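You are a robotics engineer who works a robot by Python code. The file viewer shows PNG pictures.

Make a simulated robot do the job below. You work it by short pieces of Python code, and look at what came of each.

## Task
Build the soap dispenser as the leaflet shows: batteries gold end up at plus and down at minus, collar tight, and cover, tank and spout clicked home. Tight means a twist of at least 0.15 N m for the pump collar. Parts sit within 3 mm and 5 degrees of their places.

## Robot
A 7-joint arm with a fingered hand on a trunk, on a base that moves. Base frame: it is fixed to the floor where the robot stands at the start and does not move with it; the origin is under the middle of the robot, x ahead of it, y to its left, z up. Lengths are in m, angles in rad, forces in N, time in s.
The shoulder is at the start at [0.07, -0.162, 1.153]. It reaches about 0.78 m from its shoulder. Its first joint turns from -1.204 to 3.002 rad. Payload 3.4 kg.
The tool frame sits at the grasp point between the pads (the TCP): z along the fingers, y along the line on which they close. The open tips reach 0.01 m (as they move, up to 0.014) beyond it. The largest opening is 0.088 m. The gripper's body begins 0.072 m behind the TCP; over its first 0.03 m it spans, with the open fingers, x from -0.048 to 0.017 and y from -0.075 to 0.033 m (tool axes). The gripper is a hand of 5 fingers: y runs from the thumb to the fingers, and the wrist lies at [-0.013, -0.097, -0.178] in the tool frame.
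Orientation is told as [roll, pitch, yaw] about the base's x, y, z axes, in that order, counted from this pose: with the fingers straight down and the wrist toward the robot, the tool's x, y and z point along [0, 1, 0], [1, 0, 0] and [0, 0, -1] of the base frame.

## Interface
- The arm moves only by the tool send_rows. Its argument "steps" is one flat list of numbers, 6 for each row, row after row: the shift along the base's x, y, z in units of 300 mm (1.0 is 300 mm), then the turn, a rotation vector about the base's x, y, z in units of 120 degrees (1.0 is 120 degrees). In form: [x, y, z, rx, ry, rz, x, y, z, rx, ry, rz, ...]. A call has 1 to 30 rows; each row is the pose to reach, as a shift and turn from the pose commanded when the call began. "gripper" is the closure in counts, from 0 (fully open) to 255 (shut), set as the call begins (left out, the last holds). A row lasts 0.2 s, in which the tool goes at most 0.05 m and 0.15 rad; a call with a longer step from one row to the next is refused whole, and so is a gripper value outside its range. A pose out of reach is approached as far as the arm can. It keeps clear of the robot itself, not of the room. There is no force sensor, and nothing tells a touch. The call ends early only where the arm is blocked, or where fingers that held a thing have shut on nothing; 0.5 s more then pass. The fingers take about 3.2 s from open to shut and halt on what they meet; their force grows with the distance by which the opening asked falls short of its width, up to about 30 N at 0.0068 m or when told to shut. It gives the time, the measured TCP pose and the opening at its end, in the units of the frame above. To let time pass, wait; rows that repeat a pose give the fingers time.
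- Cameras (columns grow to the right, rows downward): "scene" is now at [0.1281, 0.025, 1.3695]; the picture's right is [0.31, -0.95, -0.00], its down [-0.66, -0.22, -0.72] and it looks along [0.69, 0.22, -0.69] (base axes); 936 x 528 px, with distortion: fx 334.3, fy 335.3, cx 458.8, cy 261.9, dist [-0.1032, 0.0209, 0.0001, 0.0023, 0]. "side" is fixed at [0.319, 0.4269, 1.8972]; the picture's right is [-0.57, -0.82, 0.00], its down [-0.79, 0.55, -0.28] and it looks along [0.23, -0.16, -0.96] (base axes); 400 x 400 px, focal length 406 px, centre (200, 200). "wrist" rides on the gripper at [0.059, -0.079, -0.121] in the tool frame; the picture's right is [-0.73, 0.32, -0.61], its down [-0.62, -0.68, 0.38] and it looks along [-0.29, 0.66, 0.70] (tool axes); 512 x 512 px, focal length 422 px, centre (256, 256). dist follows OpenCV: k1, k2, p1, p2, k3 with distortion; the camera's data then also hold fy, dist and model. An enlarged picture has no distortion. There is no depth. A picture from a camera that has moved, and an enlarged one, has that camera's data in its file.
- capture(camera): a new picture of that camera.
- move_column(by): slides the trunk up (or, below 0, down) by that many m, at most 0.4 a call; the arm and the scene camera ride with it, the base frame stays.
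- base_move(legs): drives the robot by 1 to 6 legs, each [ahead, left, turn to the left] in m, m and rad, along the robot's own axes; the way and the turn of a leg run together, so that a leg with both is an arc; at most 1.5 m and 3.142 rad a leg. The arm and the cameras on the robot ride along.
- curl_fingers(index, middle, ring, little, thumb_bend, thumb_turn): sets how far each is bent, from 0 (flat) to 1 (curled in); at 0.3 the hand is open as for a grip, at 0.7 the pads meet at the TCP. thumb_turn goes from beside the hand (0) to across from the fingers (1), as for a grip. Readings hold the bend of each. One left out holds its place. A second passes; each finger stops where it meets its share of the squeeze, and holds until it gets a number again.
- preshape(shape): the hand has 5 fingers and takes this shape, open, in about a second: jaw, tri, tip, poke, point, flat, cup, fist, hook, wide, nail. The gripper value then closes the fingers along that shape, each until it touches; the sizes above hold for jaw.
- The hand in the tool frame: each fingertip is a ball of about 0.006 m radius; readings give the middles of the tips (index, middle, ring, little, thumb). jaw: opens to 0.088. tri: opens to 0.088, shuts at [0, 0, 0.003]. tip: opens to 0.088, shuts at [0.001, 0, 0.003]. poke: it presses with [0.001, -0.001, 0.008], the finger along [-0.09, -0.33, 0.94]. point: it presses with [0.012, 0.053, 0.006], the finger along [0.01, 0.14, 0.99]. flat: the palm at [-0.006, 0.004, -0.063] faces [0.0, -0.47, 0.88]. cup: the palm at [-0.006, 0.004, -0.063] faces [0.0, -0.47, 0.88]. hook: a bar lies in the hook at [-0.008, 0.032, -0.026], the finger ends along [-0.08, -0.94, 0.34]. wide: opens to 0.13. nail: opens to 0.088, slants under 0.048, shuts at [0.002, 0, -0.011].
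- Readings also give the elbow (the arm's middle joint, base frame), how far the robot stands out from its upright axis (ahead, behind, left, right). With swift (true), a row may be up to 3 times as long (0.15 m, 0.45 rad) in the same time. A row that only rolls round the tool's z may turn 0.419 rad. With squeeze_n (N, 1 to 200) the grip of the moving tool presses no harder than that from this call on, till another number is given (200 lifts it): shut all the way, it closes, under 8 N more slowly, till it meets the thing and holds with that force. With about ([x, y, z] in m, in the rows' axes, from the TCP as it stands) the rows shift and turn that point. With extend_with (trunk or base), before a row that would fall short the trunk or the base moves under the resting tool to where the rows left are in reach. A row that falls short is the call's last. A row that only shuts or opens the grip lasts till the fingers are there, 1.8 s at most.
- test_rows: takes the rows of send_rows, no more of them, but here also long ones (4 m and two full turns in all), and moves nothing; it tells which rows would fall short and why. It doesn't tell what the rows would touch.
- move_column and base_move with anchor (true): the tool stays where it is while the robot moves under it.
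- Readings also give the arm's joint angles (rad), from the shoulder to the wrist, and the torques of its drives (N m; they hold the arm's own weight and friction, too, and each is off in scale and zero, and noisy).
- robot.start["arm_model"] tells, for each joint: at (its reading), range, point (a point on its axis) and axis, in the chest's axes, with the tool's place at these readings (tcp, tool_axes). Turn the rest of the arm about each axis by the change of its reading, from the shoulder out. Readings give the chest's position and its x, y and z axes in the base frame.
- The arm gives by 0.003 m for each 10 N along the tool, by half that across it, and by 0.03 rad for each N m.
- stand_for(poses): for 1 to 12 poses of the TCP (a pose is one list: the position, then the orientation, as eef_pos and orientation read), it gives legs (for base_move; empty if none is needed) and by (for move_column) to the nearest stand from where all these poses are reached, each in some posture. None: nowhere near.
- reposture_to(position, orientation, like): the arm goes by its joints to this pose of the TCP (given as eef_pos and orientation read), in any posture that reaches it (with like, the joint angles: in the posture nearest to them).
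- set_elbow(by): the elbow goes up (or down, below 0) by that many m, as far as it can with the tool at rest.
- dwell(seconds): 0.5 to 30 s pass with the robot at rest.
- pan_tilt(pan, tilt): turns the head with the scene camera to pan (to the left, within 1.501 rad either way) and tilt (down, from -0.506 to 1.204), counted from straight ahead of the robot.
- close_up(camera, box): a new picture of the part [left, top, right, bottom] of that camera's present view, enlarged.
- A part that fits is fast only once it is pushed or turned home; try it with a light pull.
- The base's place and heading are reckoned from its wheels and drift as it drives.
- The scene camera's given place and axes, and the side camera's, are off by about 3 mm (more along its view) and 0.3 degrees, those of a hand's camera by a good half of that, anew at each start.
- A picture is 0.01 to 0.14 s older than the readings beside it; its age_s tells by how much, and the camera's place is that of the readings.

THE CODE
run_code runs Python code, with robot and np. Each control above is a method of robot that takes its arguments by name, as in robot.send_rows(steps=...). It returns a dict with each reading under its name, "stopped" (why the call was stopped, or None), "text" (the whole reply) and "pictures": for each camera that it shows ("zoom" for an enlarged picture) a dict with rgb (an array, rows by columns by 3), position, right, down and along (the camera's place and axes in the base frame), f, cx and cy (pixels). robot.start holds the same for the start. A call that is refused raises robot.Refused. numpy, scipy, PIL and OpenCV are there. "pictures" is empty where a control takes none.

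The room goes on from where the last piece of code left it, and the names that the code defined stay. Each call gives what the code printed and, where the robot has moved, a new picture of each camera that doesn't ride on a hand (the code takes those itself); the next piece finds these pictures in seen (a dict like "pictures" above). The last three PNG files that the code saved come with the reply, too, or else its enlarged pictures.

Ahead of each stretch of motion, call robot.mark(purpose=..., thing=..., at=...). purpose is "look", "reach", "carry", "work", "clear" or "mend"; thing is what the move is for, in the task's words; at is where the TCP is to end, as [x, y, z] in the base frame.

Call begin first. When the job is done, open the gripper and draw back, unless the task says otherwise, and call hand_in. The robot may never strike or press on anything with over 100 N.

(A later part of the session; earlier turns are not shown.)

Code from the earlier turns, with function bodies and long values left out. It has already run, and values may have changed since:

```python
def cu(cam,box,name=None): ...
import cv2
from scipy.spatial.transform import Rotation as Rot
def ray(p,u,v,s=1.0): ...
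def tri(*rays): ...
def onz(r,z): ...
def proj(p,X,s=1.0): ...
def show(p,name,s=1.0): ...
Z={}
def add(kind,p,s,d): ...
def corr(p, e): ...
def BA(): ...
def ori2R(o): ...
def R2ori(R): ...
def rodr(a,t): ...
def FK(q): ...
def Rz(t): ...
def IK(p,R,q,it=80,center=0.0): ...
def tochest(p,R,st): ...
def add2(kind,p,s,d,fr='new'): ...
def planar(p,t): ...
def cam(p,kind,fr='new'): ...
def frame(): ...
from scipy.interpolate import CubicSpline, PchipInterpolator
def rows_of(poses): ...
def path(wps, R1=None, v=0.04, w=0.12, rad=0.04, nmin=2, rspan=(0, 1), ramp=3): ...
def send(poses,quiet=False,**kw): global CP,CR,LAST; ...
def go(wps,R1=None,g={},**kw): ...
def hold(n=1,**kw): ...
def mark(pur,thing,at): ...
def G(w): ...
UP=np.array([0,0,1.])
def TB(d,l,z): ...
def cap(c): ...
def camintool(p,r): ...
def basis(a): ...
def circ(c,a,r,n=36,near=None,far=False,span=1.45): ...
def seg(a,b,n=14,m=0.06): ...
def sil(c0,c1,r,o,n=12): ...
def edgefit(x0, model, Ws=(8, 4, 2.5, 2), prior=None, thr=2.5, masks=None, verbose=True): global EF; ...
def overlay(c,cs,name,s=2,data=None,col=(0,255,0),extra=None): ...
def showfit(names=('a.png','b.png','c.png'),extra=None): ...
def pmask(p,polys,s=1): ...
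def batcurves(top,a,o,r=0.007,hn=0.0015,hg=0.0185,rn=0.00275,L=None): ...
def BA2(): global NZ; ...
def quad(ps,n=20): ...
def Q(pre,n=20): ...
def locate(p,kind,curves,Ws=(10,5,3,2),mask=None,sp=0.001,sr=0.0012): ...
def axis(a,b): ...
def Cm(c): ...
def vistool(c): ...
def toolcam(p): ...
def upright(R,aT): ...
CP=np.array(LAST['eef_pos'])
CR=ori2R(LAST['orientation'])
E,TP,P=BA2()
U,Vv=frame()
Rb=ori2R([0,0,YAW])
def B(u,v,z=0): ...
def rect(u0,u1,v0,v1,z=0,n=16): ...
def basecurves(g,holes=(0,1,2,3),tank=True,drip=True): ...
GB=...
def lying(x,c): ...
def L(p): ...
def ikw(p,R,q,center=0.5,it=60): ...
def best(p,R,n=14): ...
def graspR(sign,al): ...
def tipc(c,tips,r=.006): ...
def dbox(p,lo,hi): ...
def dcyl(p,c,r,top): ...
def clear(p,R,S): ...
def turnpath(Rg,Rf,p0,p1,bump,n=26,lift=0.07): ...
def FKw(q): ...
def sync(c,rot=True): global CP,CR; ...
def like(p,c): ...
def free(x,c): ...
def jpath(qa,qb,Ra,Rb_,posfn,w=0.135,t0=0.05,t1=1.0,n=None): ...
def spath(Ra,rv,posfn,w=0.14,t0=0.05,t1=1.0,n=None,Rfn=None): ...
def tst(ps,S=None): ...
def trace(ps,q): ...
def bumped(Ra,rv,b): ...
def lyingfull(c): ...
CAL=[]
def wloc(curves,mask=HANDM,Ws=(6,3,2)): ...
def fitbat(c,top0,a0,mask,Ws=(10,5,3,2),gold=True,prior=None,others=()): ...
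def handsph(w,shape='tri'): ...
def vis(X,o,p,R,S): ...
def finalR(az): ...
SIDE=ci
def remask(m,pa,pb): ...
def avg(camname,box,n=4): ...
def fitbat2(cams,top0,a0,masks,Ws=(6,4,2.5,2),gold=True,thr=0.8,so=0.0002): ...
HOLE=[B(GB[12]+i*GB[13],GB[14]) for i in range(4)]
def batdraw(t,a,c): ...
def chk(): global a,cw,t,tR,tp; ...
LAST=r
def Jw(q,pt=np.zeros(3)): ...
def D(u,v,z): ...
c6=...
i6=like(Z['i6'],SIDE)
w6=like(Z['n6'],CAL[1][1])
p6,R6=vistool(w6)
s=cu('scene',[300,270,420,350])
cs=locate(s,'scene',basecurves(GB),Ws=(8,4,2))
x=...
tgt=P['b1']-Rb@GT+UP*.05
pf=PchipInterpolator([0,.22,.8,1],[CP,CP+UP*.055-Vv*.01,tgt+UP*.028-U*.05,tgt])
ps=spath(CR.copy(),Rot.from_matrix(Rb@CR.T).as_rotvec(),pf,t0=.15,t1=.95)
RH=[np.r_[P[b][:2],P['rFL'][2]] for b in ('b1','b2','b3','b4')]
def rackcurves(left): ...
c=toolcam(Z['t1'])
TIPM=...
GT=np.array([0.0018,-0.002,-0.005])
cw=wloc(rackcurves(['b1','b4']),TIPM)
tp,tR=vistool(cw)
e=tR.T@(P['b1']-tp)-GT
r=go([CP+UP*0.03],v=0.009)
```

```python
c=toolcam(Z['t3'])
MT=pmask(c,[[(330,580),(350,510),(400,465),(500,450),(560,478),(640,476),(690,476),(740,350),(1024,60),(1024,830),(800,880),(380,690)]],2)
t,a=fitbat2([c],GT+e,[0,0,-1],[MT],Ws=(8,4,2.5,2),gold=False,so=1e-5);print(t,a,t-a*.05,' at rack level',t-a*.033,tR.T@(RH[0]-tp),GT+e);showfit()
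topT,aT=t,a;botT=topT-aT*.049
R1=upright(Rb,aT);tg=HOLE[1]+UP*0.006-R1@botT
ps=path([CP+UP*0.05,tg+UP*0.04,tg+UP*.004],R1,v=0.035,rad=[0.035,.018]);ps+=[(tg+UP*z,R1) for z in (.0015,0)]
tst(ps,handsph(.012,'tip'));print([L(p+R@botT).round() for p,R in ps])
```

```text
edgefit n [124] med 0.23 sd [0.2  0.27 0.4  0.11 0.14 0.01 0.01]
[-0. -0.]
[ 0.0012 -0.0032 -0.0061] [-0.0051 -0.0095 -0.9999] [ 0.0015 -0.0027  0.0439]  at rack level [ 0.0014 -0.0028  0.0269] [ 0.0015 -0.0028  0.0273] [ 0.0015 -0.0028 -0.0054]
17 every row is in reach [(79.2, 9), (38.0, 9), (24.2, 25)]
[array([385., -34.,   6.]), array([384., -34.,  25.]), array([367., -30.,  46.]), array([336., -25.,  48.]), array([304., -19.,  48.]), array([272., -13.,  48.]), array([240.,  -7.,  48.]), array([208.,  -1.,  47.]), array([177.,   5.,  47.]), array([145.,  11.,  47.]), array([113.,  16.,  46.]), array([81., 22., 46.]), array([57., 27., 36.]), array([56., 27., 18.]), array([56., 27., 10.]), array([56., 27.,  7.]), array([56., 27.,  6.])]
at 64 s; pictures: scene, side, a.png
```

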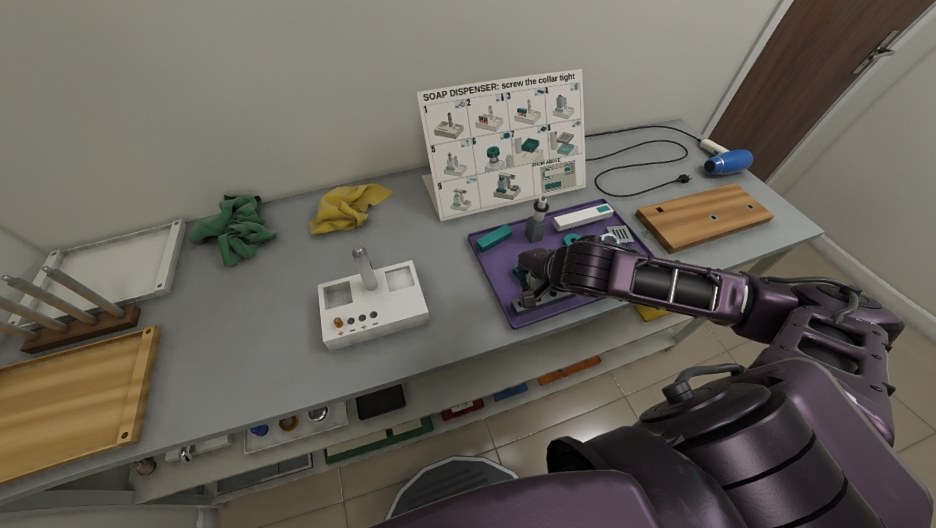

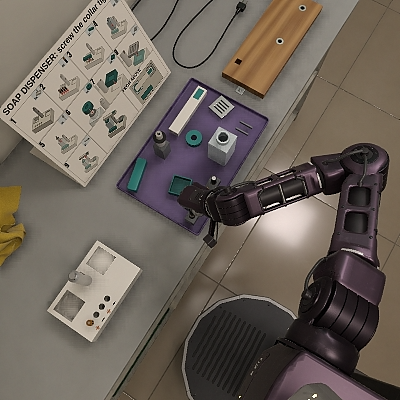

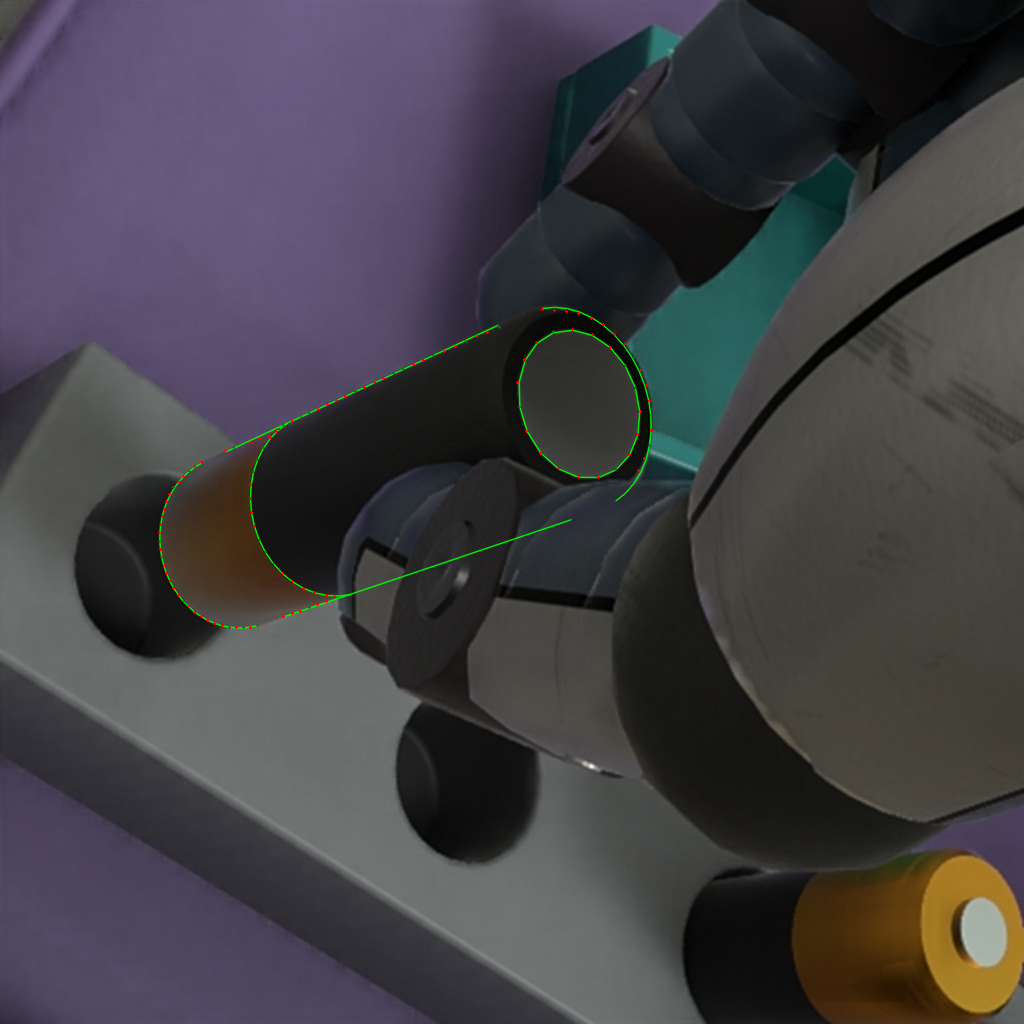

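```python
def flow(wps,R1=None,v=0.04,rad=0.035,v0=0.008,v1=0.0012,k=0.42,rspan=(0.05,0.85),w=0.12):
    # rounded polyline; speed ramps up, and dies away toward the end
    dense=[CP]+[p for p,_ in path(wps,None,v=0.0005,rad=rad,ramp=1e-3)];Dn=np.array(dense)
    S=np.concatenate([[0],np.cumsum(np.linalg.norm(np.diff(Dn,axis=0),axis=1)+1e-12)]);R1=CR if R1 is None else R1
    rv=Rot.from_matrix(R1@CR.T).as_rotvec();v=min(v,w*S[-1]*(rspan[1]-rspan[0])/(np.linalg.norm(rv)+1e-9))
    s=0;out=[];sp=v0/1.6
    while s<S[-1]-1e-7:
        sp=min(v,sp*1.6,max(v1,k*(S[-1]-s)));s=s+sp
        if S[-1]-s<0.4*v1:s=S[-1]
        t=np.clip((s/S[-1]-rspan[0])/(rspan[1]-rspan[0]),0,1)
        out.append((np.array([np.interp(s,S,Dn[:,j]) for j in range(3)]),Rot.from_rotvec(rv*t).as_matrix()@CR))
    return out
tg=HOLE[1]+UP*0.008-R1@botT
ps=flow([CP+UP*0.05,tg+UP*0.04,tg],R1,v=0.035,rad=[0.035,.018]);print(len(ps))
r=send(ps);print(r['fingertips'],r['joint angles'])
def batchk(i,gold,refit=True):
    global cw,tp,tR,topT,aT,botT
    cw=wloc(basecurves(GB,holes=range(i,4)),TIPM);tp,tR=vistool(cw)
    z=avg('wrist',[130,260,330,460],2)
    if refit:
        t,a=fitbat2([toolcam(z)],topT,aT,[MT],Ws=(4,2.5,2),gold=gold,so=1e-5);print(' in tool',t,a,'bot moved',((t-a*(.0505 if gold else .049)-botT)*1000).round(2))
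    c=like(z,cw);t=tp+tR@topT;a=tR@aT;overlay(c,batdraw(t,a,c),'a.png',extra=basecurves(GB))
    e=L(tp+tR@botT)-L(HOLE[i]);print(' off',e.round(2),'tilt',round(a@U,4),round(a@Vv,4));return e
e=batchk(1,False)
s=cu('scene',[300,270,420,350],'b.png')
```

```text
20
t 68.7 cmd [0.466  0.6399 0.9416] err mm [0.6 1.7 0.5] rot [0.    0.007 0.   ] w 0.0119 tq [11.8, -0.29, 3.95, 0.27, -0.56, -0.29, 0.05]
[[0.0011, 0.0114, 0.003], [-0.0065, -0.0018, -0.0481], [-0.0215, -0.004, -0.0531], [-0.0307, -0.0051, -0.0571], [0.0024, -0.0113, 0.0029]] [1.621, 0.096, -2.1, 1.822, 0.833, -1.267, 2.039]
edgefit n [201] med 0.23 sd [0.26 0.22 0.16 0.98 1.06 0.79]
 loc wrist [-0.2  0.5  0.2  0.5 -0.2  0.1]
 vis-cmd [0.7 1.8 0.2]  vis-read (tool) [0.  0.1 0.3]
edgefit n [111] med 0.37 sd [0.25 0.36 0.5  0.16 0.19 0.01 0.01]
[0. 0.]
 in tool [ 0.0022 -0.0033 -0.0069] [-0.0047  0.0028 -1.    ] bot moved [ 0.93 -0.7  -0.75]
 off [-1.51  1.15  8.26] tilt 0.0028 0.0053
at 69 s; pictures: scene, side, a.png, b.png
```

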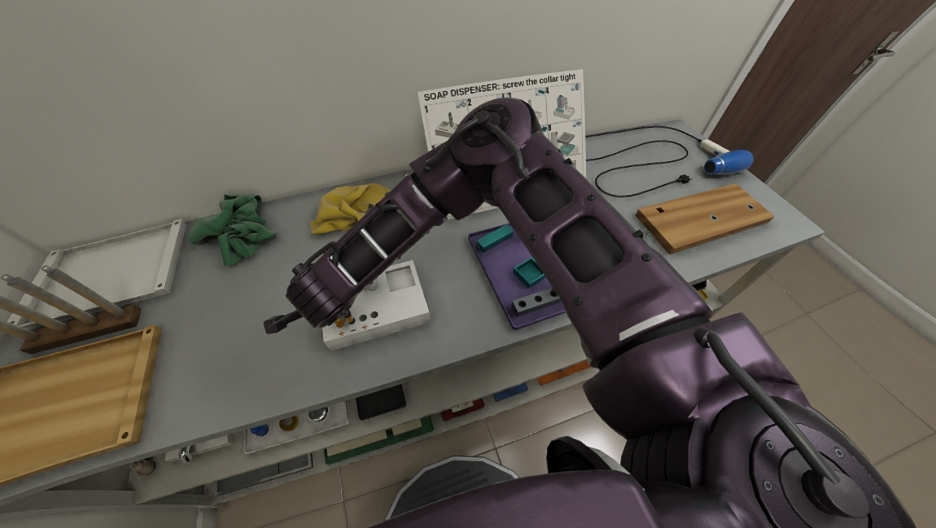

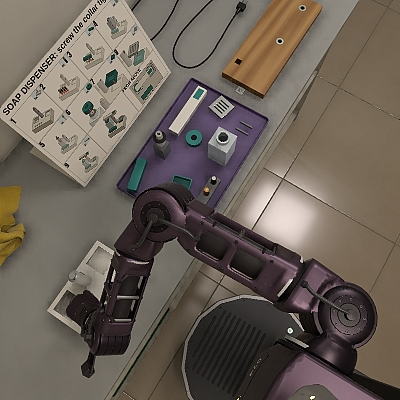

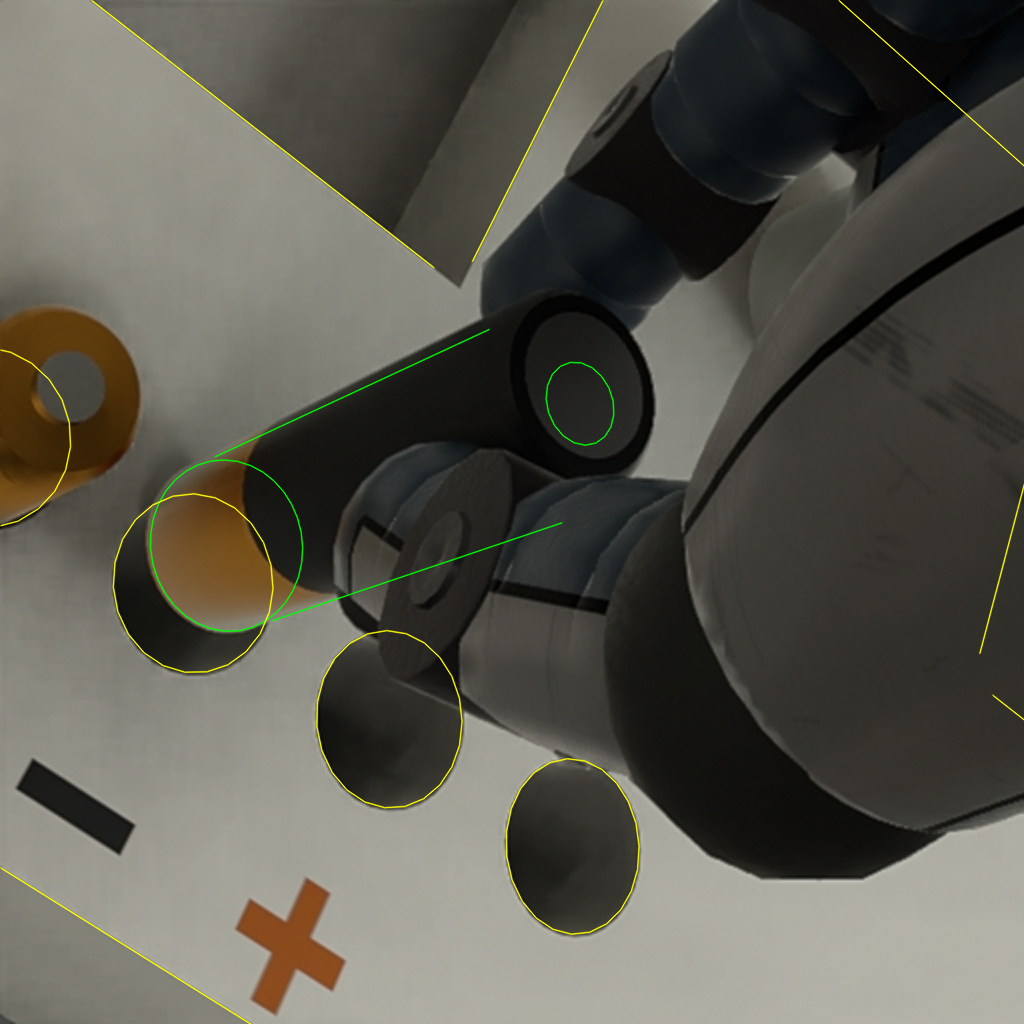

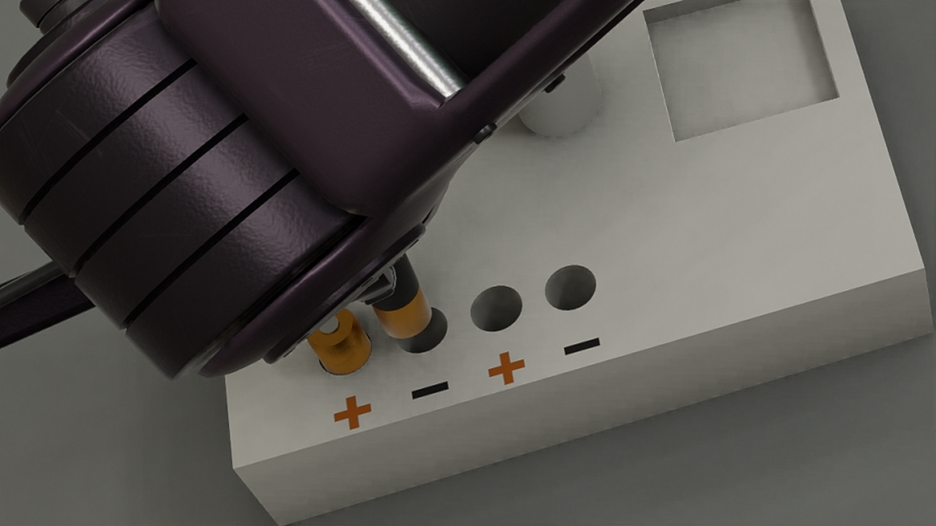

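```python
MT=pmask(c,[[(325,570),(345,490),(400,442),(500,438),(560,474),(640,474),(690,474),(740,350),(1024,60),(1024,830),(800,880),(375,690)]],2)
def batchk(i,gold,Ws=(8,4,2.5,2)):
    global cw,tp,tR,topT,aT,botT,cs
    cw=wloc(basecurves(GB,holes=range(i,4)),TIPM);tp,tR=vistool(cw)
    z=avg('wrist',[130,260,330,460],2);Lb=.0505 if gold else .049
    t,a=fitbat2([toolcam(z)],topT,aT,[MT],Ws=Ws,gold=gold,so=1e-5);print(' in tool',t,a,'bot moved',((t-a*Lb-botT)*1000).round(2))
    t=tp+tR@t;a=tR@a;print(' wrist only',(L(t-a*Lb)-L(HOLE[i])).round(2))
    s=cu('scene',[300,260,440,355]);c0=cam(s,'scene');S=handsph(.012,'tip');X=tp+S[:,:3]@tR.T;mk=np.zeros(s['rgb'].shape[:2],np.uint8)
    for x_,r_ in zip(X,S[:,3]): cv2.circle(mk,tuple(proj(c0,x_)[0].round().astype(int).tolist()),int(r_*1.0*c0['f']/np.linalg.norm(x_-c0['position'])),1,-1)
    cs=locate(s,'scene',basecurves(GB,holes=range(i+1,4)),Ws=(8,4,2),mask=mk>0)
    u_,v_=proj(like(seen['scene'],cs),HOLE[i]+UP*.012)[0];s2=like(avg('scene',[int(u_-30),int(v_-17),int(u_+30),int(v_+17)],3),cs)
    m2=np.ones(s2['rgb'].shape[:2],np.uint8);cv2.circle(m2,tuple(proj(s2,t-a*.056)[0].round().astype(int).tolist()),int(.0135*s2['f']/.65),0,-1)
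    t,a=fitbat2([like(z,cw),s2],t,a,[MT,m2>0],Ws=(4,2.5,2),gold=gold,so=1e-4);showfit(extra=basecurves(GB))
    topT=tR.T@(t-tp);aT=tR.T@a;botT=topT-aT*Lb
    e=L(t-a*Lb)-L(HOLE[i]);print(' off',e.round(2),'tilt',round(a@U,4),round(a@Vv,4));return e
e=batchk(1,False)
```

```text
edgefit n [201] med 0.22 sd [0.26 0.22 0.16 0.98 1.06 0.79]
 loc wrist [-0.2  0.5  0.2  0.5 -0.2  0.2]
 vis-cmd [0.7 1.8 0.2]  vis-read (tool) [0.  0.1 0.3]
edgefit n [126] med 0.22 sd [0.19 0.27 0.39 0.11 0.14 0.01 0.01]
[-0. -0.]
 in tool [ 0.0016 -0.002  -0.0065] [-0.0195  0.0409 -0.999 ] bot moved [ 1.08 -1.27 -0.41]
 wrist only [-2.6  -0.11  8.68]
edgefit n [214] med 0.01 sd [0.59 0.56 0.32 0.79 0.87 0.64]
 loc scene [-0.1  0.2 -0.2 -0.3 -0.   0.2]
edgefit n [127, 58] med 0.25 sd [0.19 0.09 0.25 0.11 0.08 0.08 0.09 0.09 0.07]
[ 0.0127  0.0765 -0.0708 -0.0322]
 off [-2.16  0.32  7.35] tilt 0.0208 0.0623
at 69 s; pictures: a.png, b.png
```

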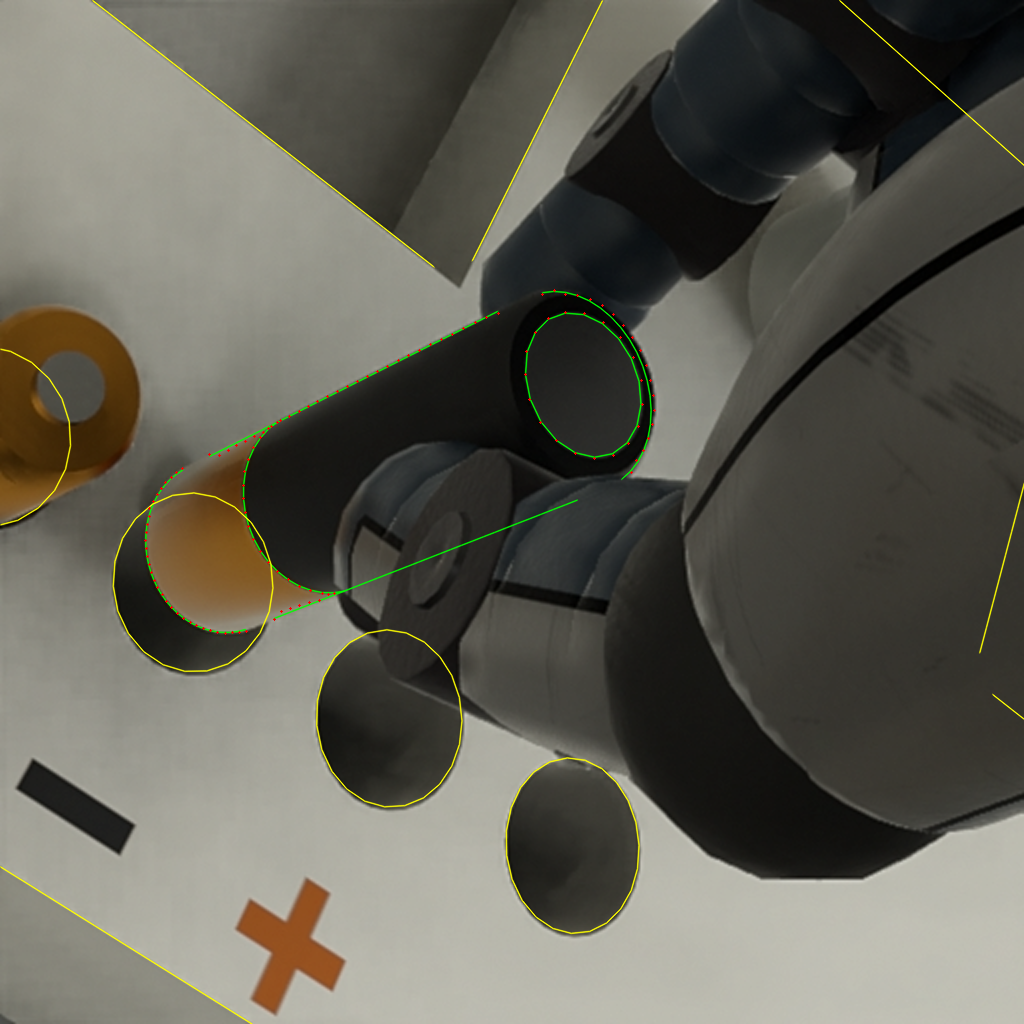

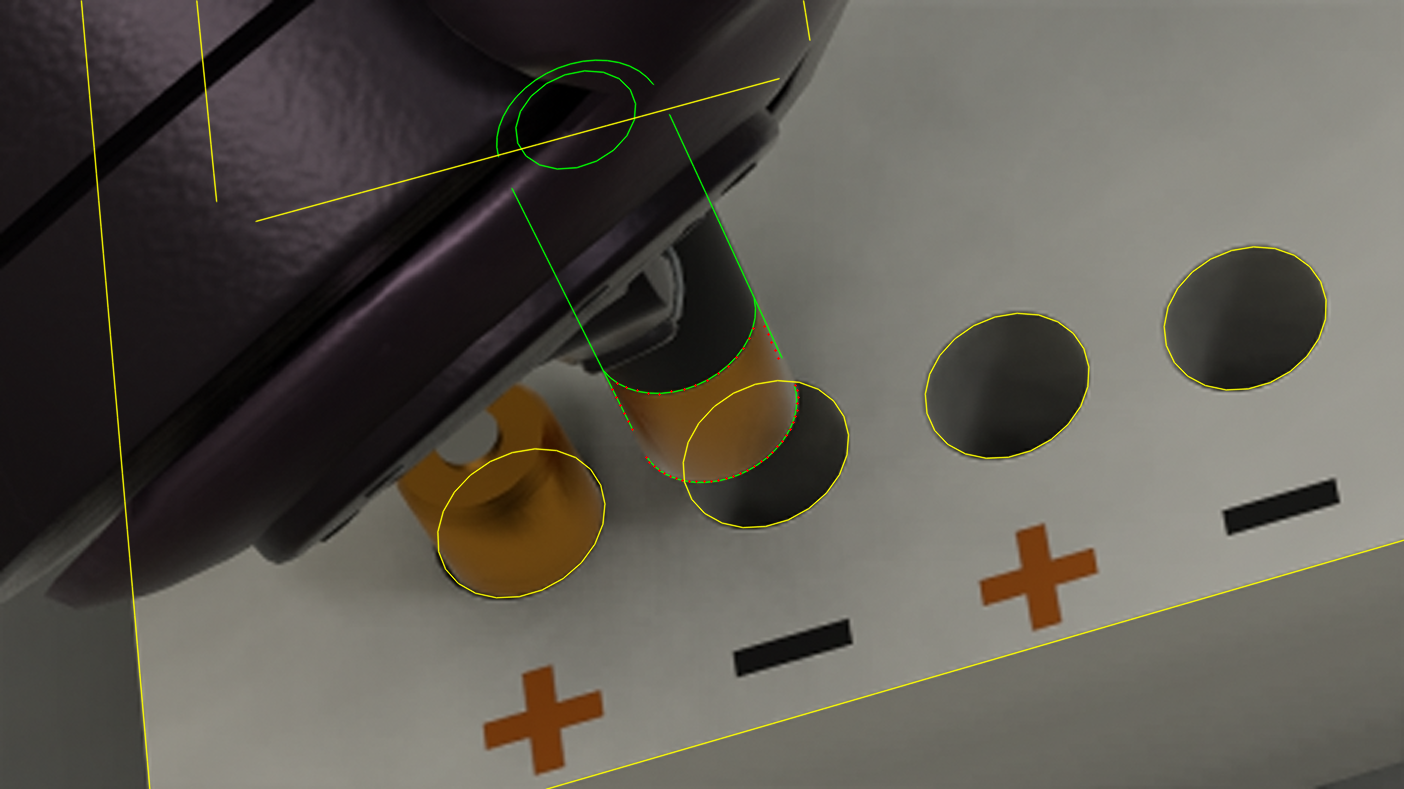

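```python
def ease(pt,target,R1,n=6,frac=0.7):
    # move the tool point pt to target: sideways and turn first, height evenly
    p0=CP+CR@pt;rv=Rot.from_matrix(R1@CR.T).as_rotvec();out=[]
    for i in range(1,n+1):
        s=i/n;sl=np.sin(min(1,s/frac)*np.pi/2);sz=1-(1-s)**1.4
        R=Rot.from_rotvec(rv*sl).as_matrix()@CR;p=p0+(target-p0)*np.array([sl,sl,sz]);out.append((p-R@pt,R))
    return out
sync(cw);send(ease(botT,HOLE[1]+UP*.0015,upright(CR,aT)));e=batchk(1,False,Ws=(5,3,2))
```

```text
sync mm [0.7 1.8 0.2] [0.0005 0.006  0.0002]
t 70.2 cmd [0.4644 0.6393 0.9362] err mm [-0.6 -1.3  0.8] rot [-0.004 -0.002  0.001] w 0.0111 tq [11.81, 0.27, 3.74, -0.18, -0.53, -0.19, 0.0]
edgefit n [195] med 0.22 sd [0.27 0.22 0.17 0.99 1.09 0.79]
 loc wrist [-0.4 -0.5  0.1  0.5 -0.  -0.8]
 vis-cmd [-0.5 -1.1  0.3]  vis-read (tool) [0.2 0.1 0.5]
edgefit n [126] med 0.21 sd [0.19 0.27 0.39 0.11 0.14 0.01 0.01]
[-0. -0.]
 in tool [ 0.0015 -0.0018 -0.0064] [-0.0205  0.0652 -0.9977] bot moved [ 0.37 -1.5  -1.25]
 wrist only [ 0.5  -2.4   2.94]
edgefit n [195] med 0.02 sd [0.61 0.59 0.43 0.85 0.88 0.69]
 loc scene [-0.2  0.2 -0.3 -0.2  0.   0.3]
edgefit n [126, 43] med 0.25 sd [0.21 0.09 0.24 0.12 0.07 0.09 0.08 0.09 0.07]
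[-0.0226  0.0633 -0.0379 -0.0559]
 off [ 0.62 -2.34  2.63] tilt -0.004 0.0184
at 70 s; pictures: scene, side, a.png, b.png
```

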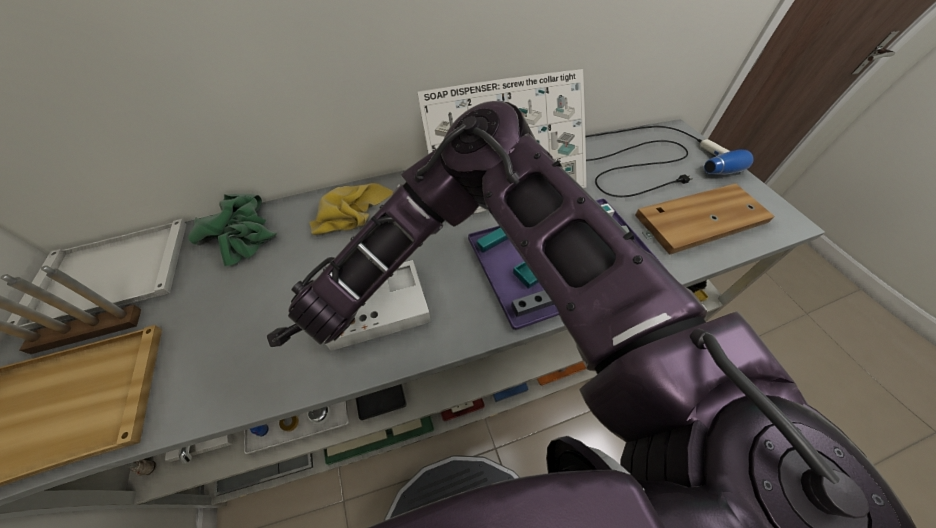

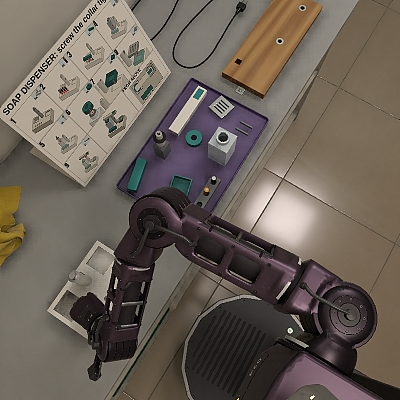

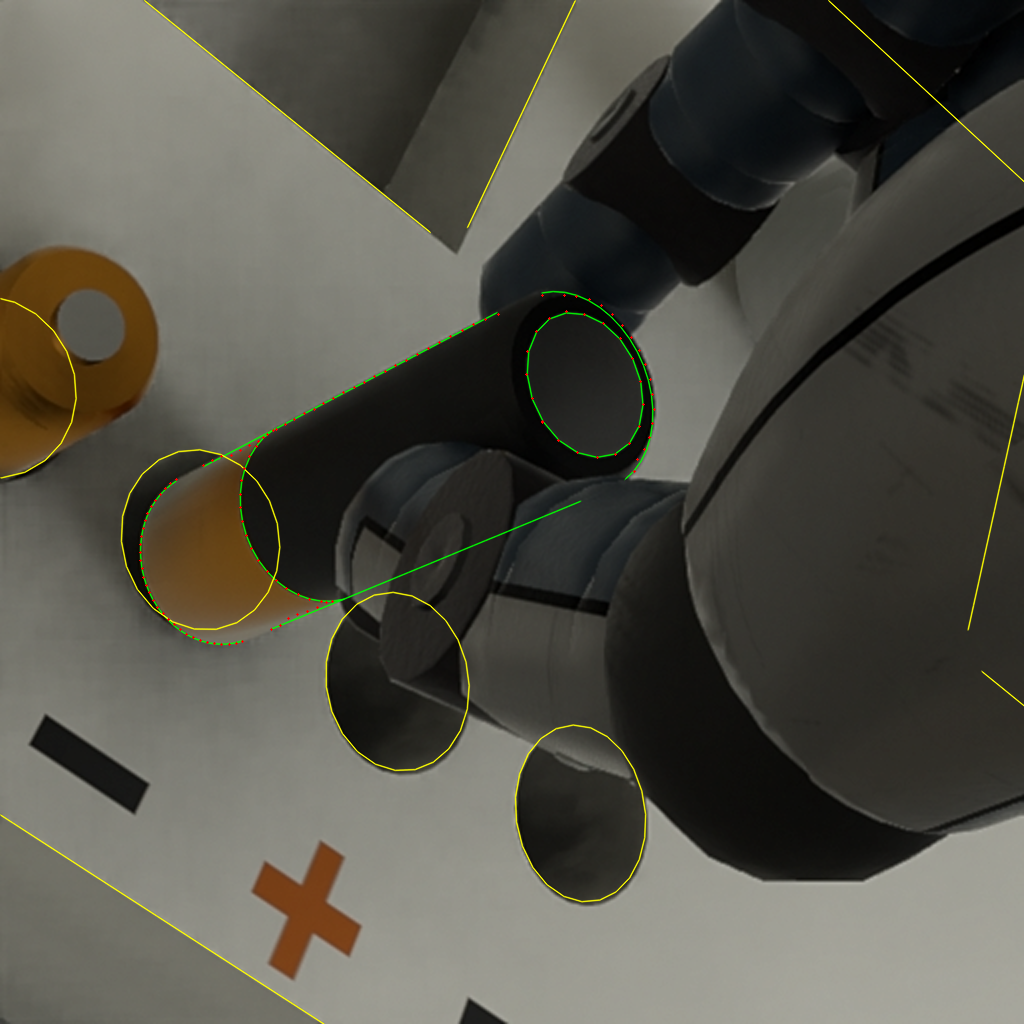

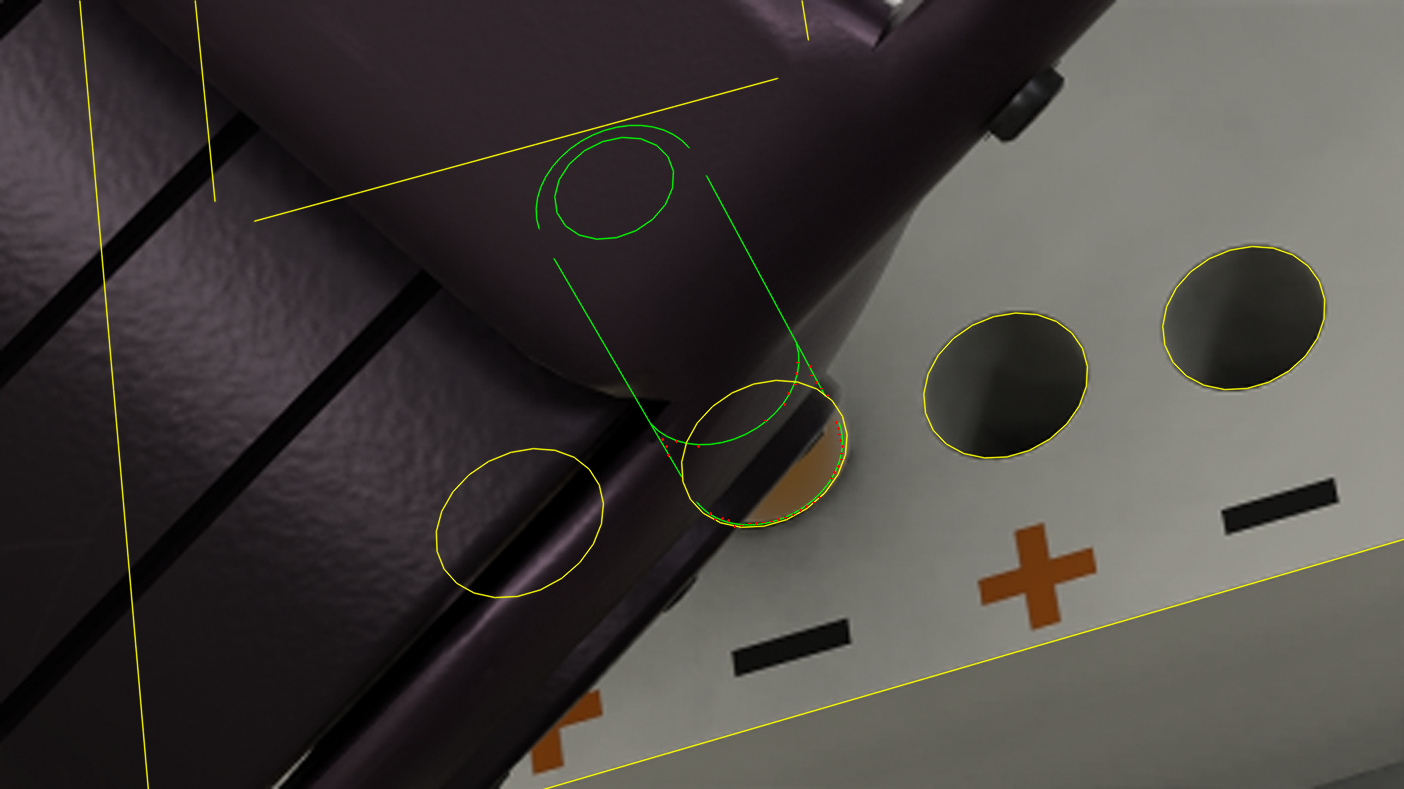

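```python
sync(cw);send(ease(botT,HOLE[1]+D(0.15,-0.25,-1.2),CR,n=6,frac=0.5));e=batchk(1,False,Ws=(6,3,2));print(LAST['fingertips'])
```

```text
sync mm [-0.5 -1.1  0.3] [-0.0018 -0.0018  0.0011]
t 71.9 cmd [0.4656 0.6395 0.9327] err mm [-0.4  1.9  2.1] rot [-0.002 -0.002  0.   ] w 0.0114 tq [11.11, 0.7, 2.59, 0.16, -0.09, -0.29, 0.0]
edgefit n [197] med 0.19 sd [0.26 0.22 0.17 0.99 1.07 0.78]
 loc wrist [-1.2 -1.3  0.4  0.2  0.1  0.2]
 vis-cmd [0.5 1.3 1.2]  vis-read (tool) [-0.9  0.6  1. ]
edgefit n [84] med 0.51 sd [0.29 0.41 0.58 0.16 0.24 0.01 0.01]
[-0.  0.]
 in tool [ 0.0021 -0.0038 -0.0092] [-0.021   0.0681 -0.9975] bot moved [ 0.7  -2.16 -3.14]
 wrist only [-1.6 -1.5  3. ]
edgefit n [193] med 0.02 sd [0.61 0.59 0.42 0.85 0.88 0.69]
 loc scene [-0.1  0.2 -0.3 -0.1  0.1  0.4]
edgefit n [97, 39] med 0.46 sd [0.23 0.1  0.25 0.15 0.1  0.09 0.09 0.09 0.08]
[ 0.0087  0.0112 -0.0146  0.002 ]
 off [-1.63 -2.61  3.2 ] tilt -0.0011 0.0429
[[0.0016, 0.0109, 0.0039], [-0.0065, -0.0018, -0.0481], [-0.0215, -0.004, -0.0531], [-0.0307, -0.0051, -0.0571], [0.0006, -0.0113, 0.0017]]
at 72 s; pictures: scene, side, a.png, b.png
```

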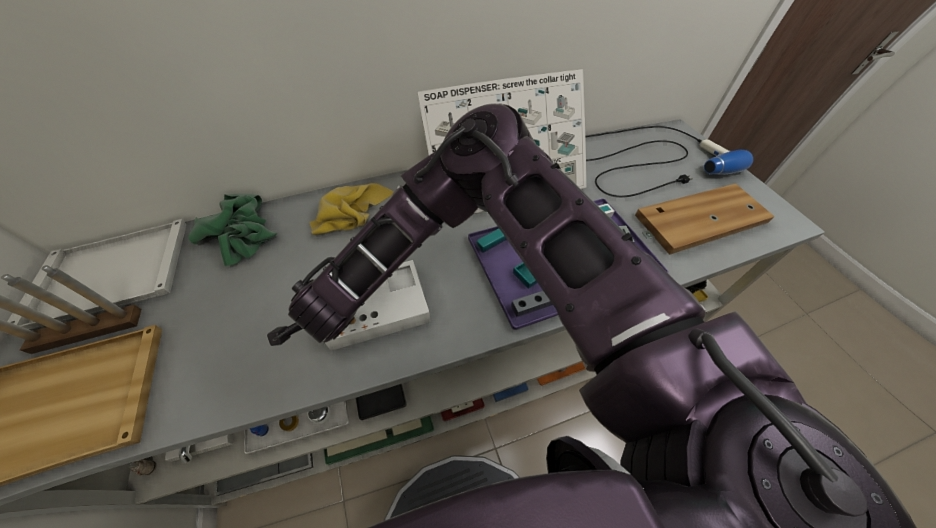

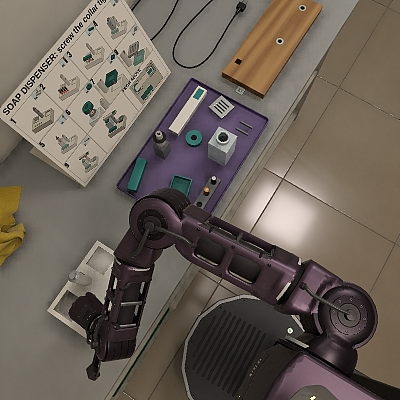

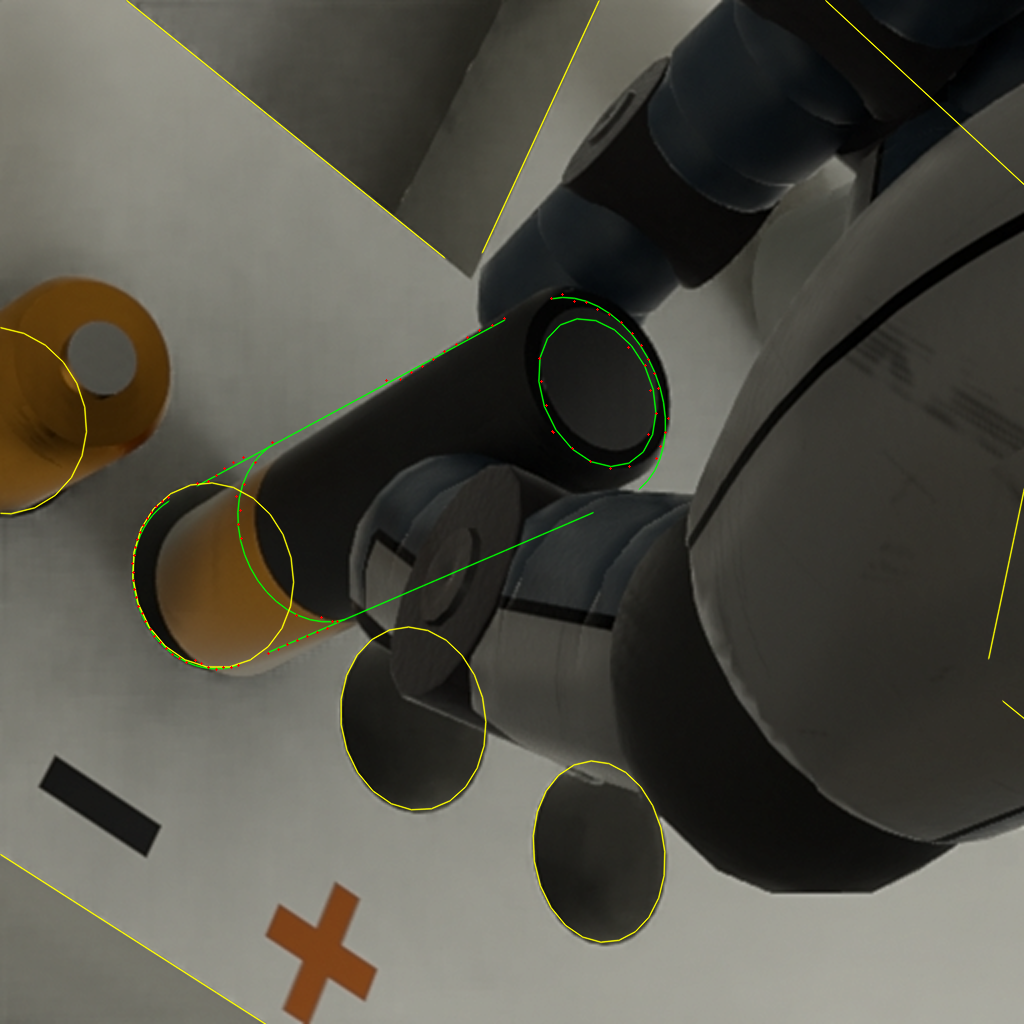

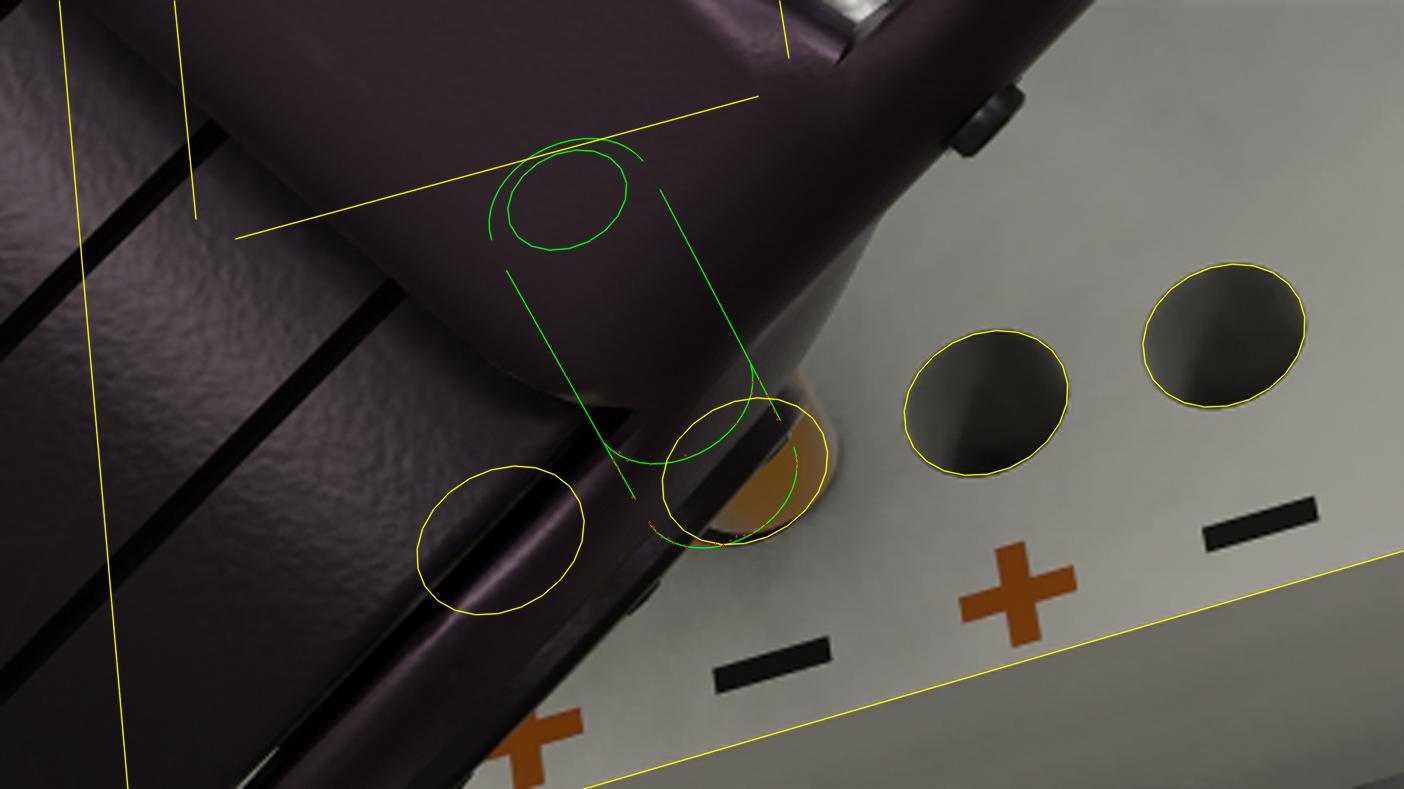

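```python
send([(CP+D(*d),CR) for d in [(-.1,-.1,1.0),(-.5,-.2,1.8),(-.9,-.2,2.2)]])
z=avg('wrist',[130,260,330,460],2);show(z,'c.png',2)
def seed(c,top_px,bot_px,ztop,Lb):
    o,d=ray(c,*top_px,2);t=o+d*(ztop-o[2])/d[2];o,d=ray(c,*bot_px,2)
    b_=(o-t)@d;s=-b_+np.sqrt(b_*b_-((o-t)@(o-t)-Lb*Lb));return t,(t-o-d*s)/Lb
topT,aT=seed(toolcam(z),(598,381),(230,585),-0.0075,.0481);botT=topT-aT*.049;print(topT,aT)
e=batchk(1,False,Ws=(7,4,2.5,2));print(LAST['fingertips'])
```

```text
t 72.8 cmd [0.4651 0.6402 0.9349] err mm [1.2 0.9 1.5] rot [-0.003 -0.001  0.001] w 0.0113 tq [12.54, 0.52, 3.97, 0.15, -0.43, -0.32, -0.02]
[ 0.0013 -0.0018 -0.0075] [ 0.0099  0.1062 -0.9943]
edgefit n [197] med 0.19 sd [0.26 0.22 0.16 0.98 1.07 0.78]
 loc wrist [-0.7 -0.4 -0.2 -0.1  0.4  0.2]
 vis-cmd [0.8 0.4 0. ]  vis-read (tool) [-0.2 -0.6  1.5]
edgefit n [126] med 0.22 sd [0.19 0.26 0.39 0.1  0.15 0.01 0.01]
[-0. -0.]
 in tool [ 0.001  -0.0018 -0.0068] [ 0.007   0.1026 -0.9947] bot moved [-0.19  0.19  0.76]
 wrist only [ 0.93 -1.47  1.88]
edgefit n [198] med 0.03 sd [0.6  0.59 0.42 0.84 0.87 0.68]
 loc scene [-0.1  0.2 -0.2 -0.2  0.   0.3]
edgefit n [126, 47] med 0.25 sd [0.21 0.09 0.23 0.12 0.07 0.08 0.09 0.09 0.07]
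[-0.0231  0.0202 -0.0023 -0.0324]
 off [ 0.91 -1.52  1.91] tilt -0.0336 0.055
[[0.0016, 0.0109, 0.0039], [-0.0065, -0.0018, -0.0481], [-0.0215, -0.004, -0.0531], [-0.0307, -0.0051, -0.0571], [0.0006, -0.0113, 0.0017]]
at 73 s; pictures: scene, side, c.png, a.png, b.png
```

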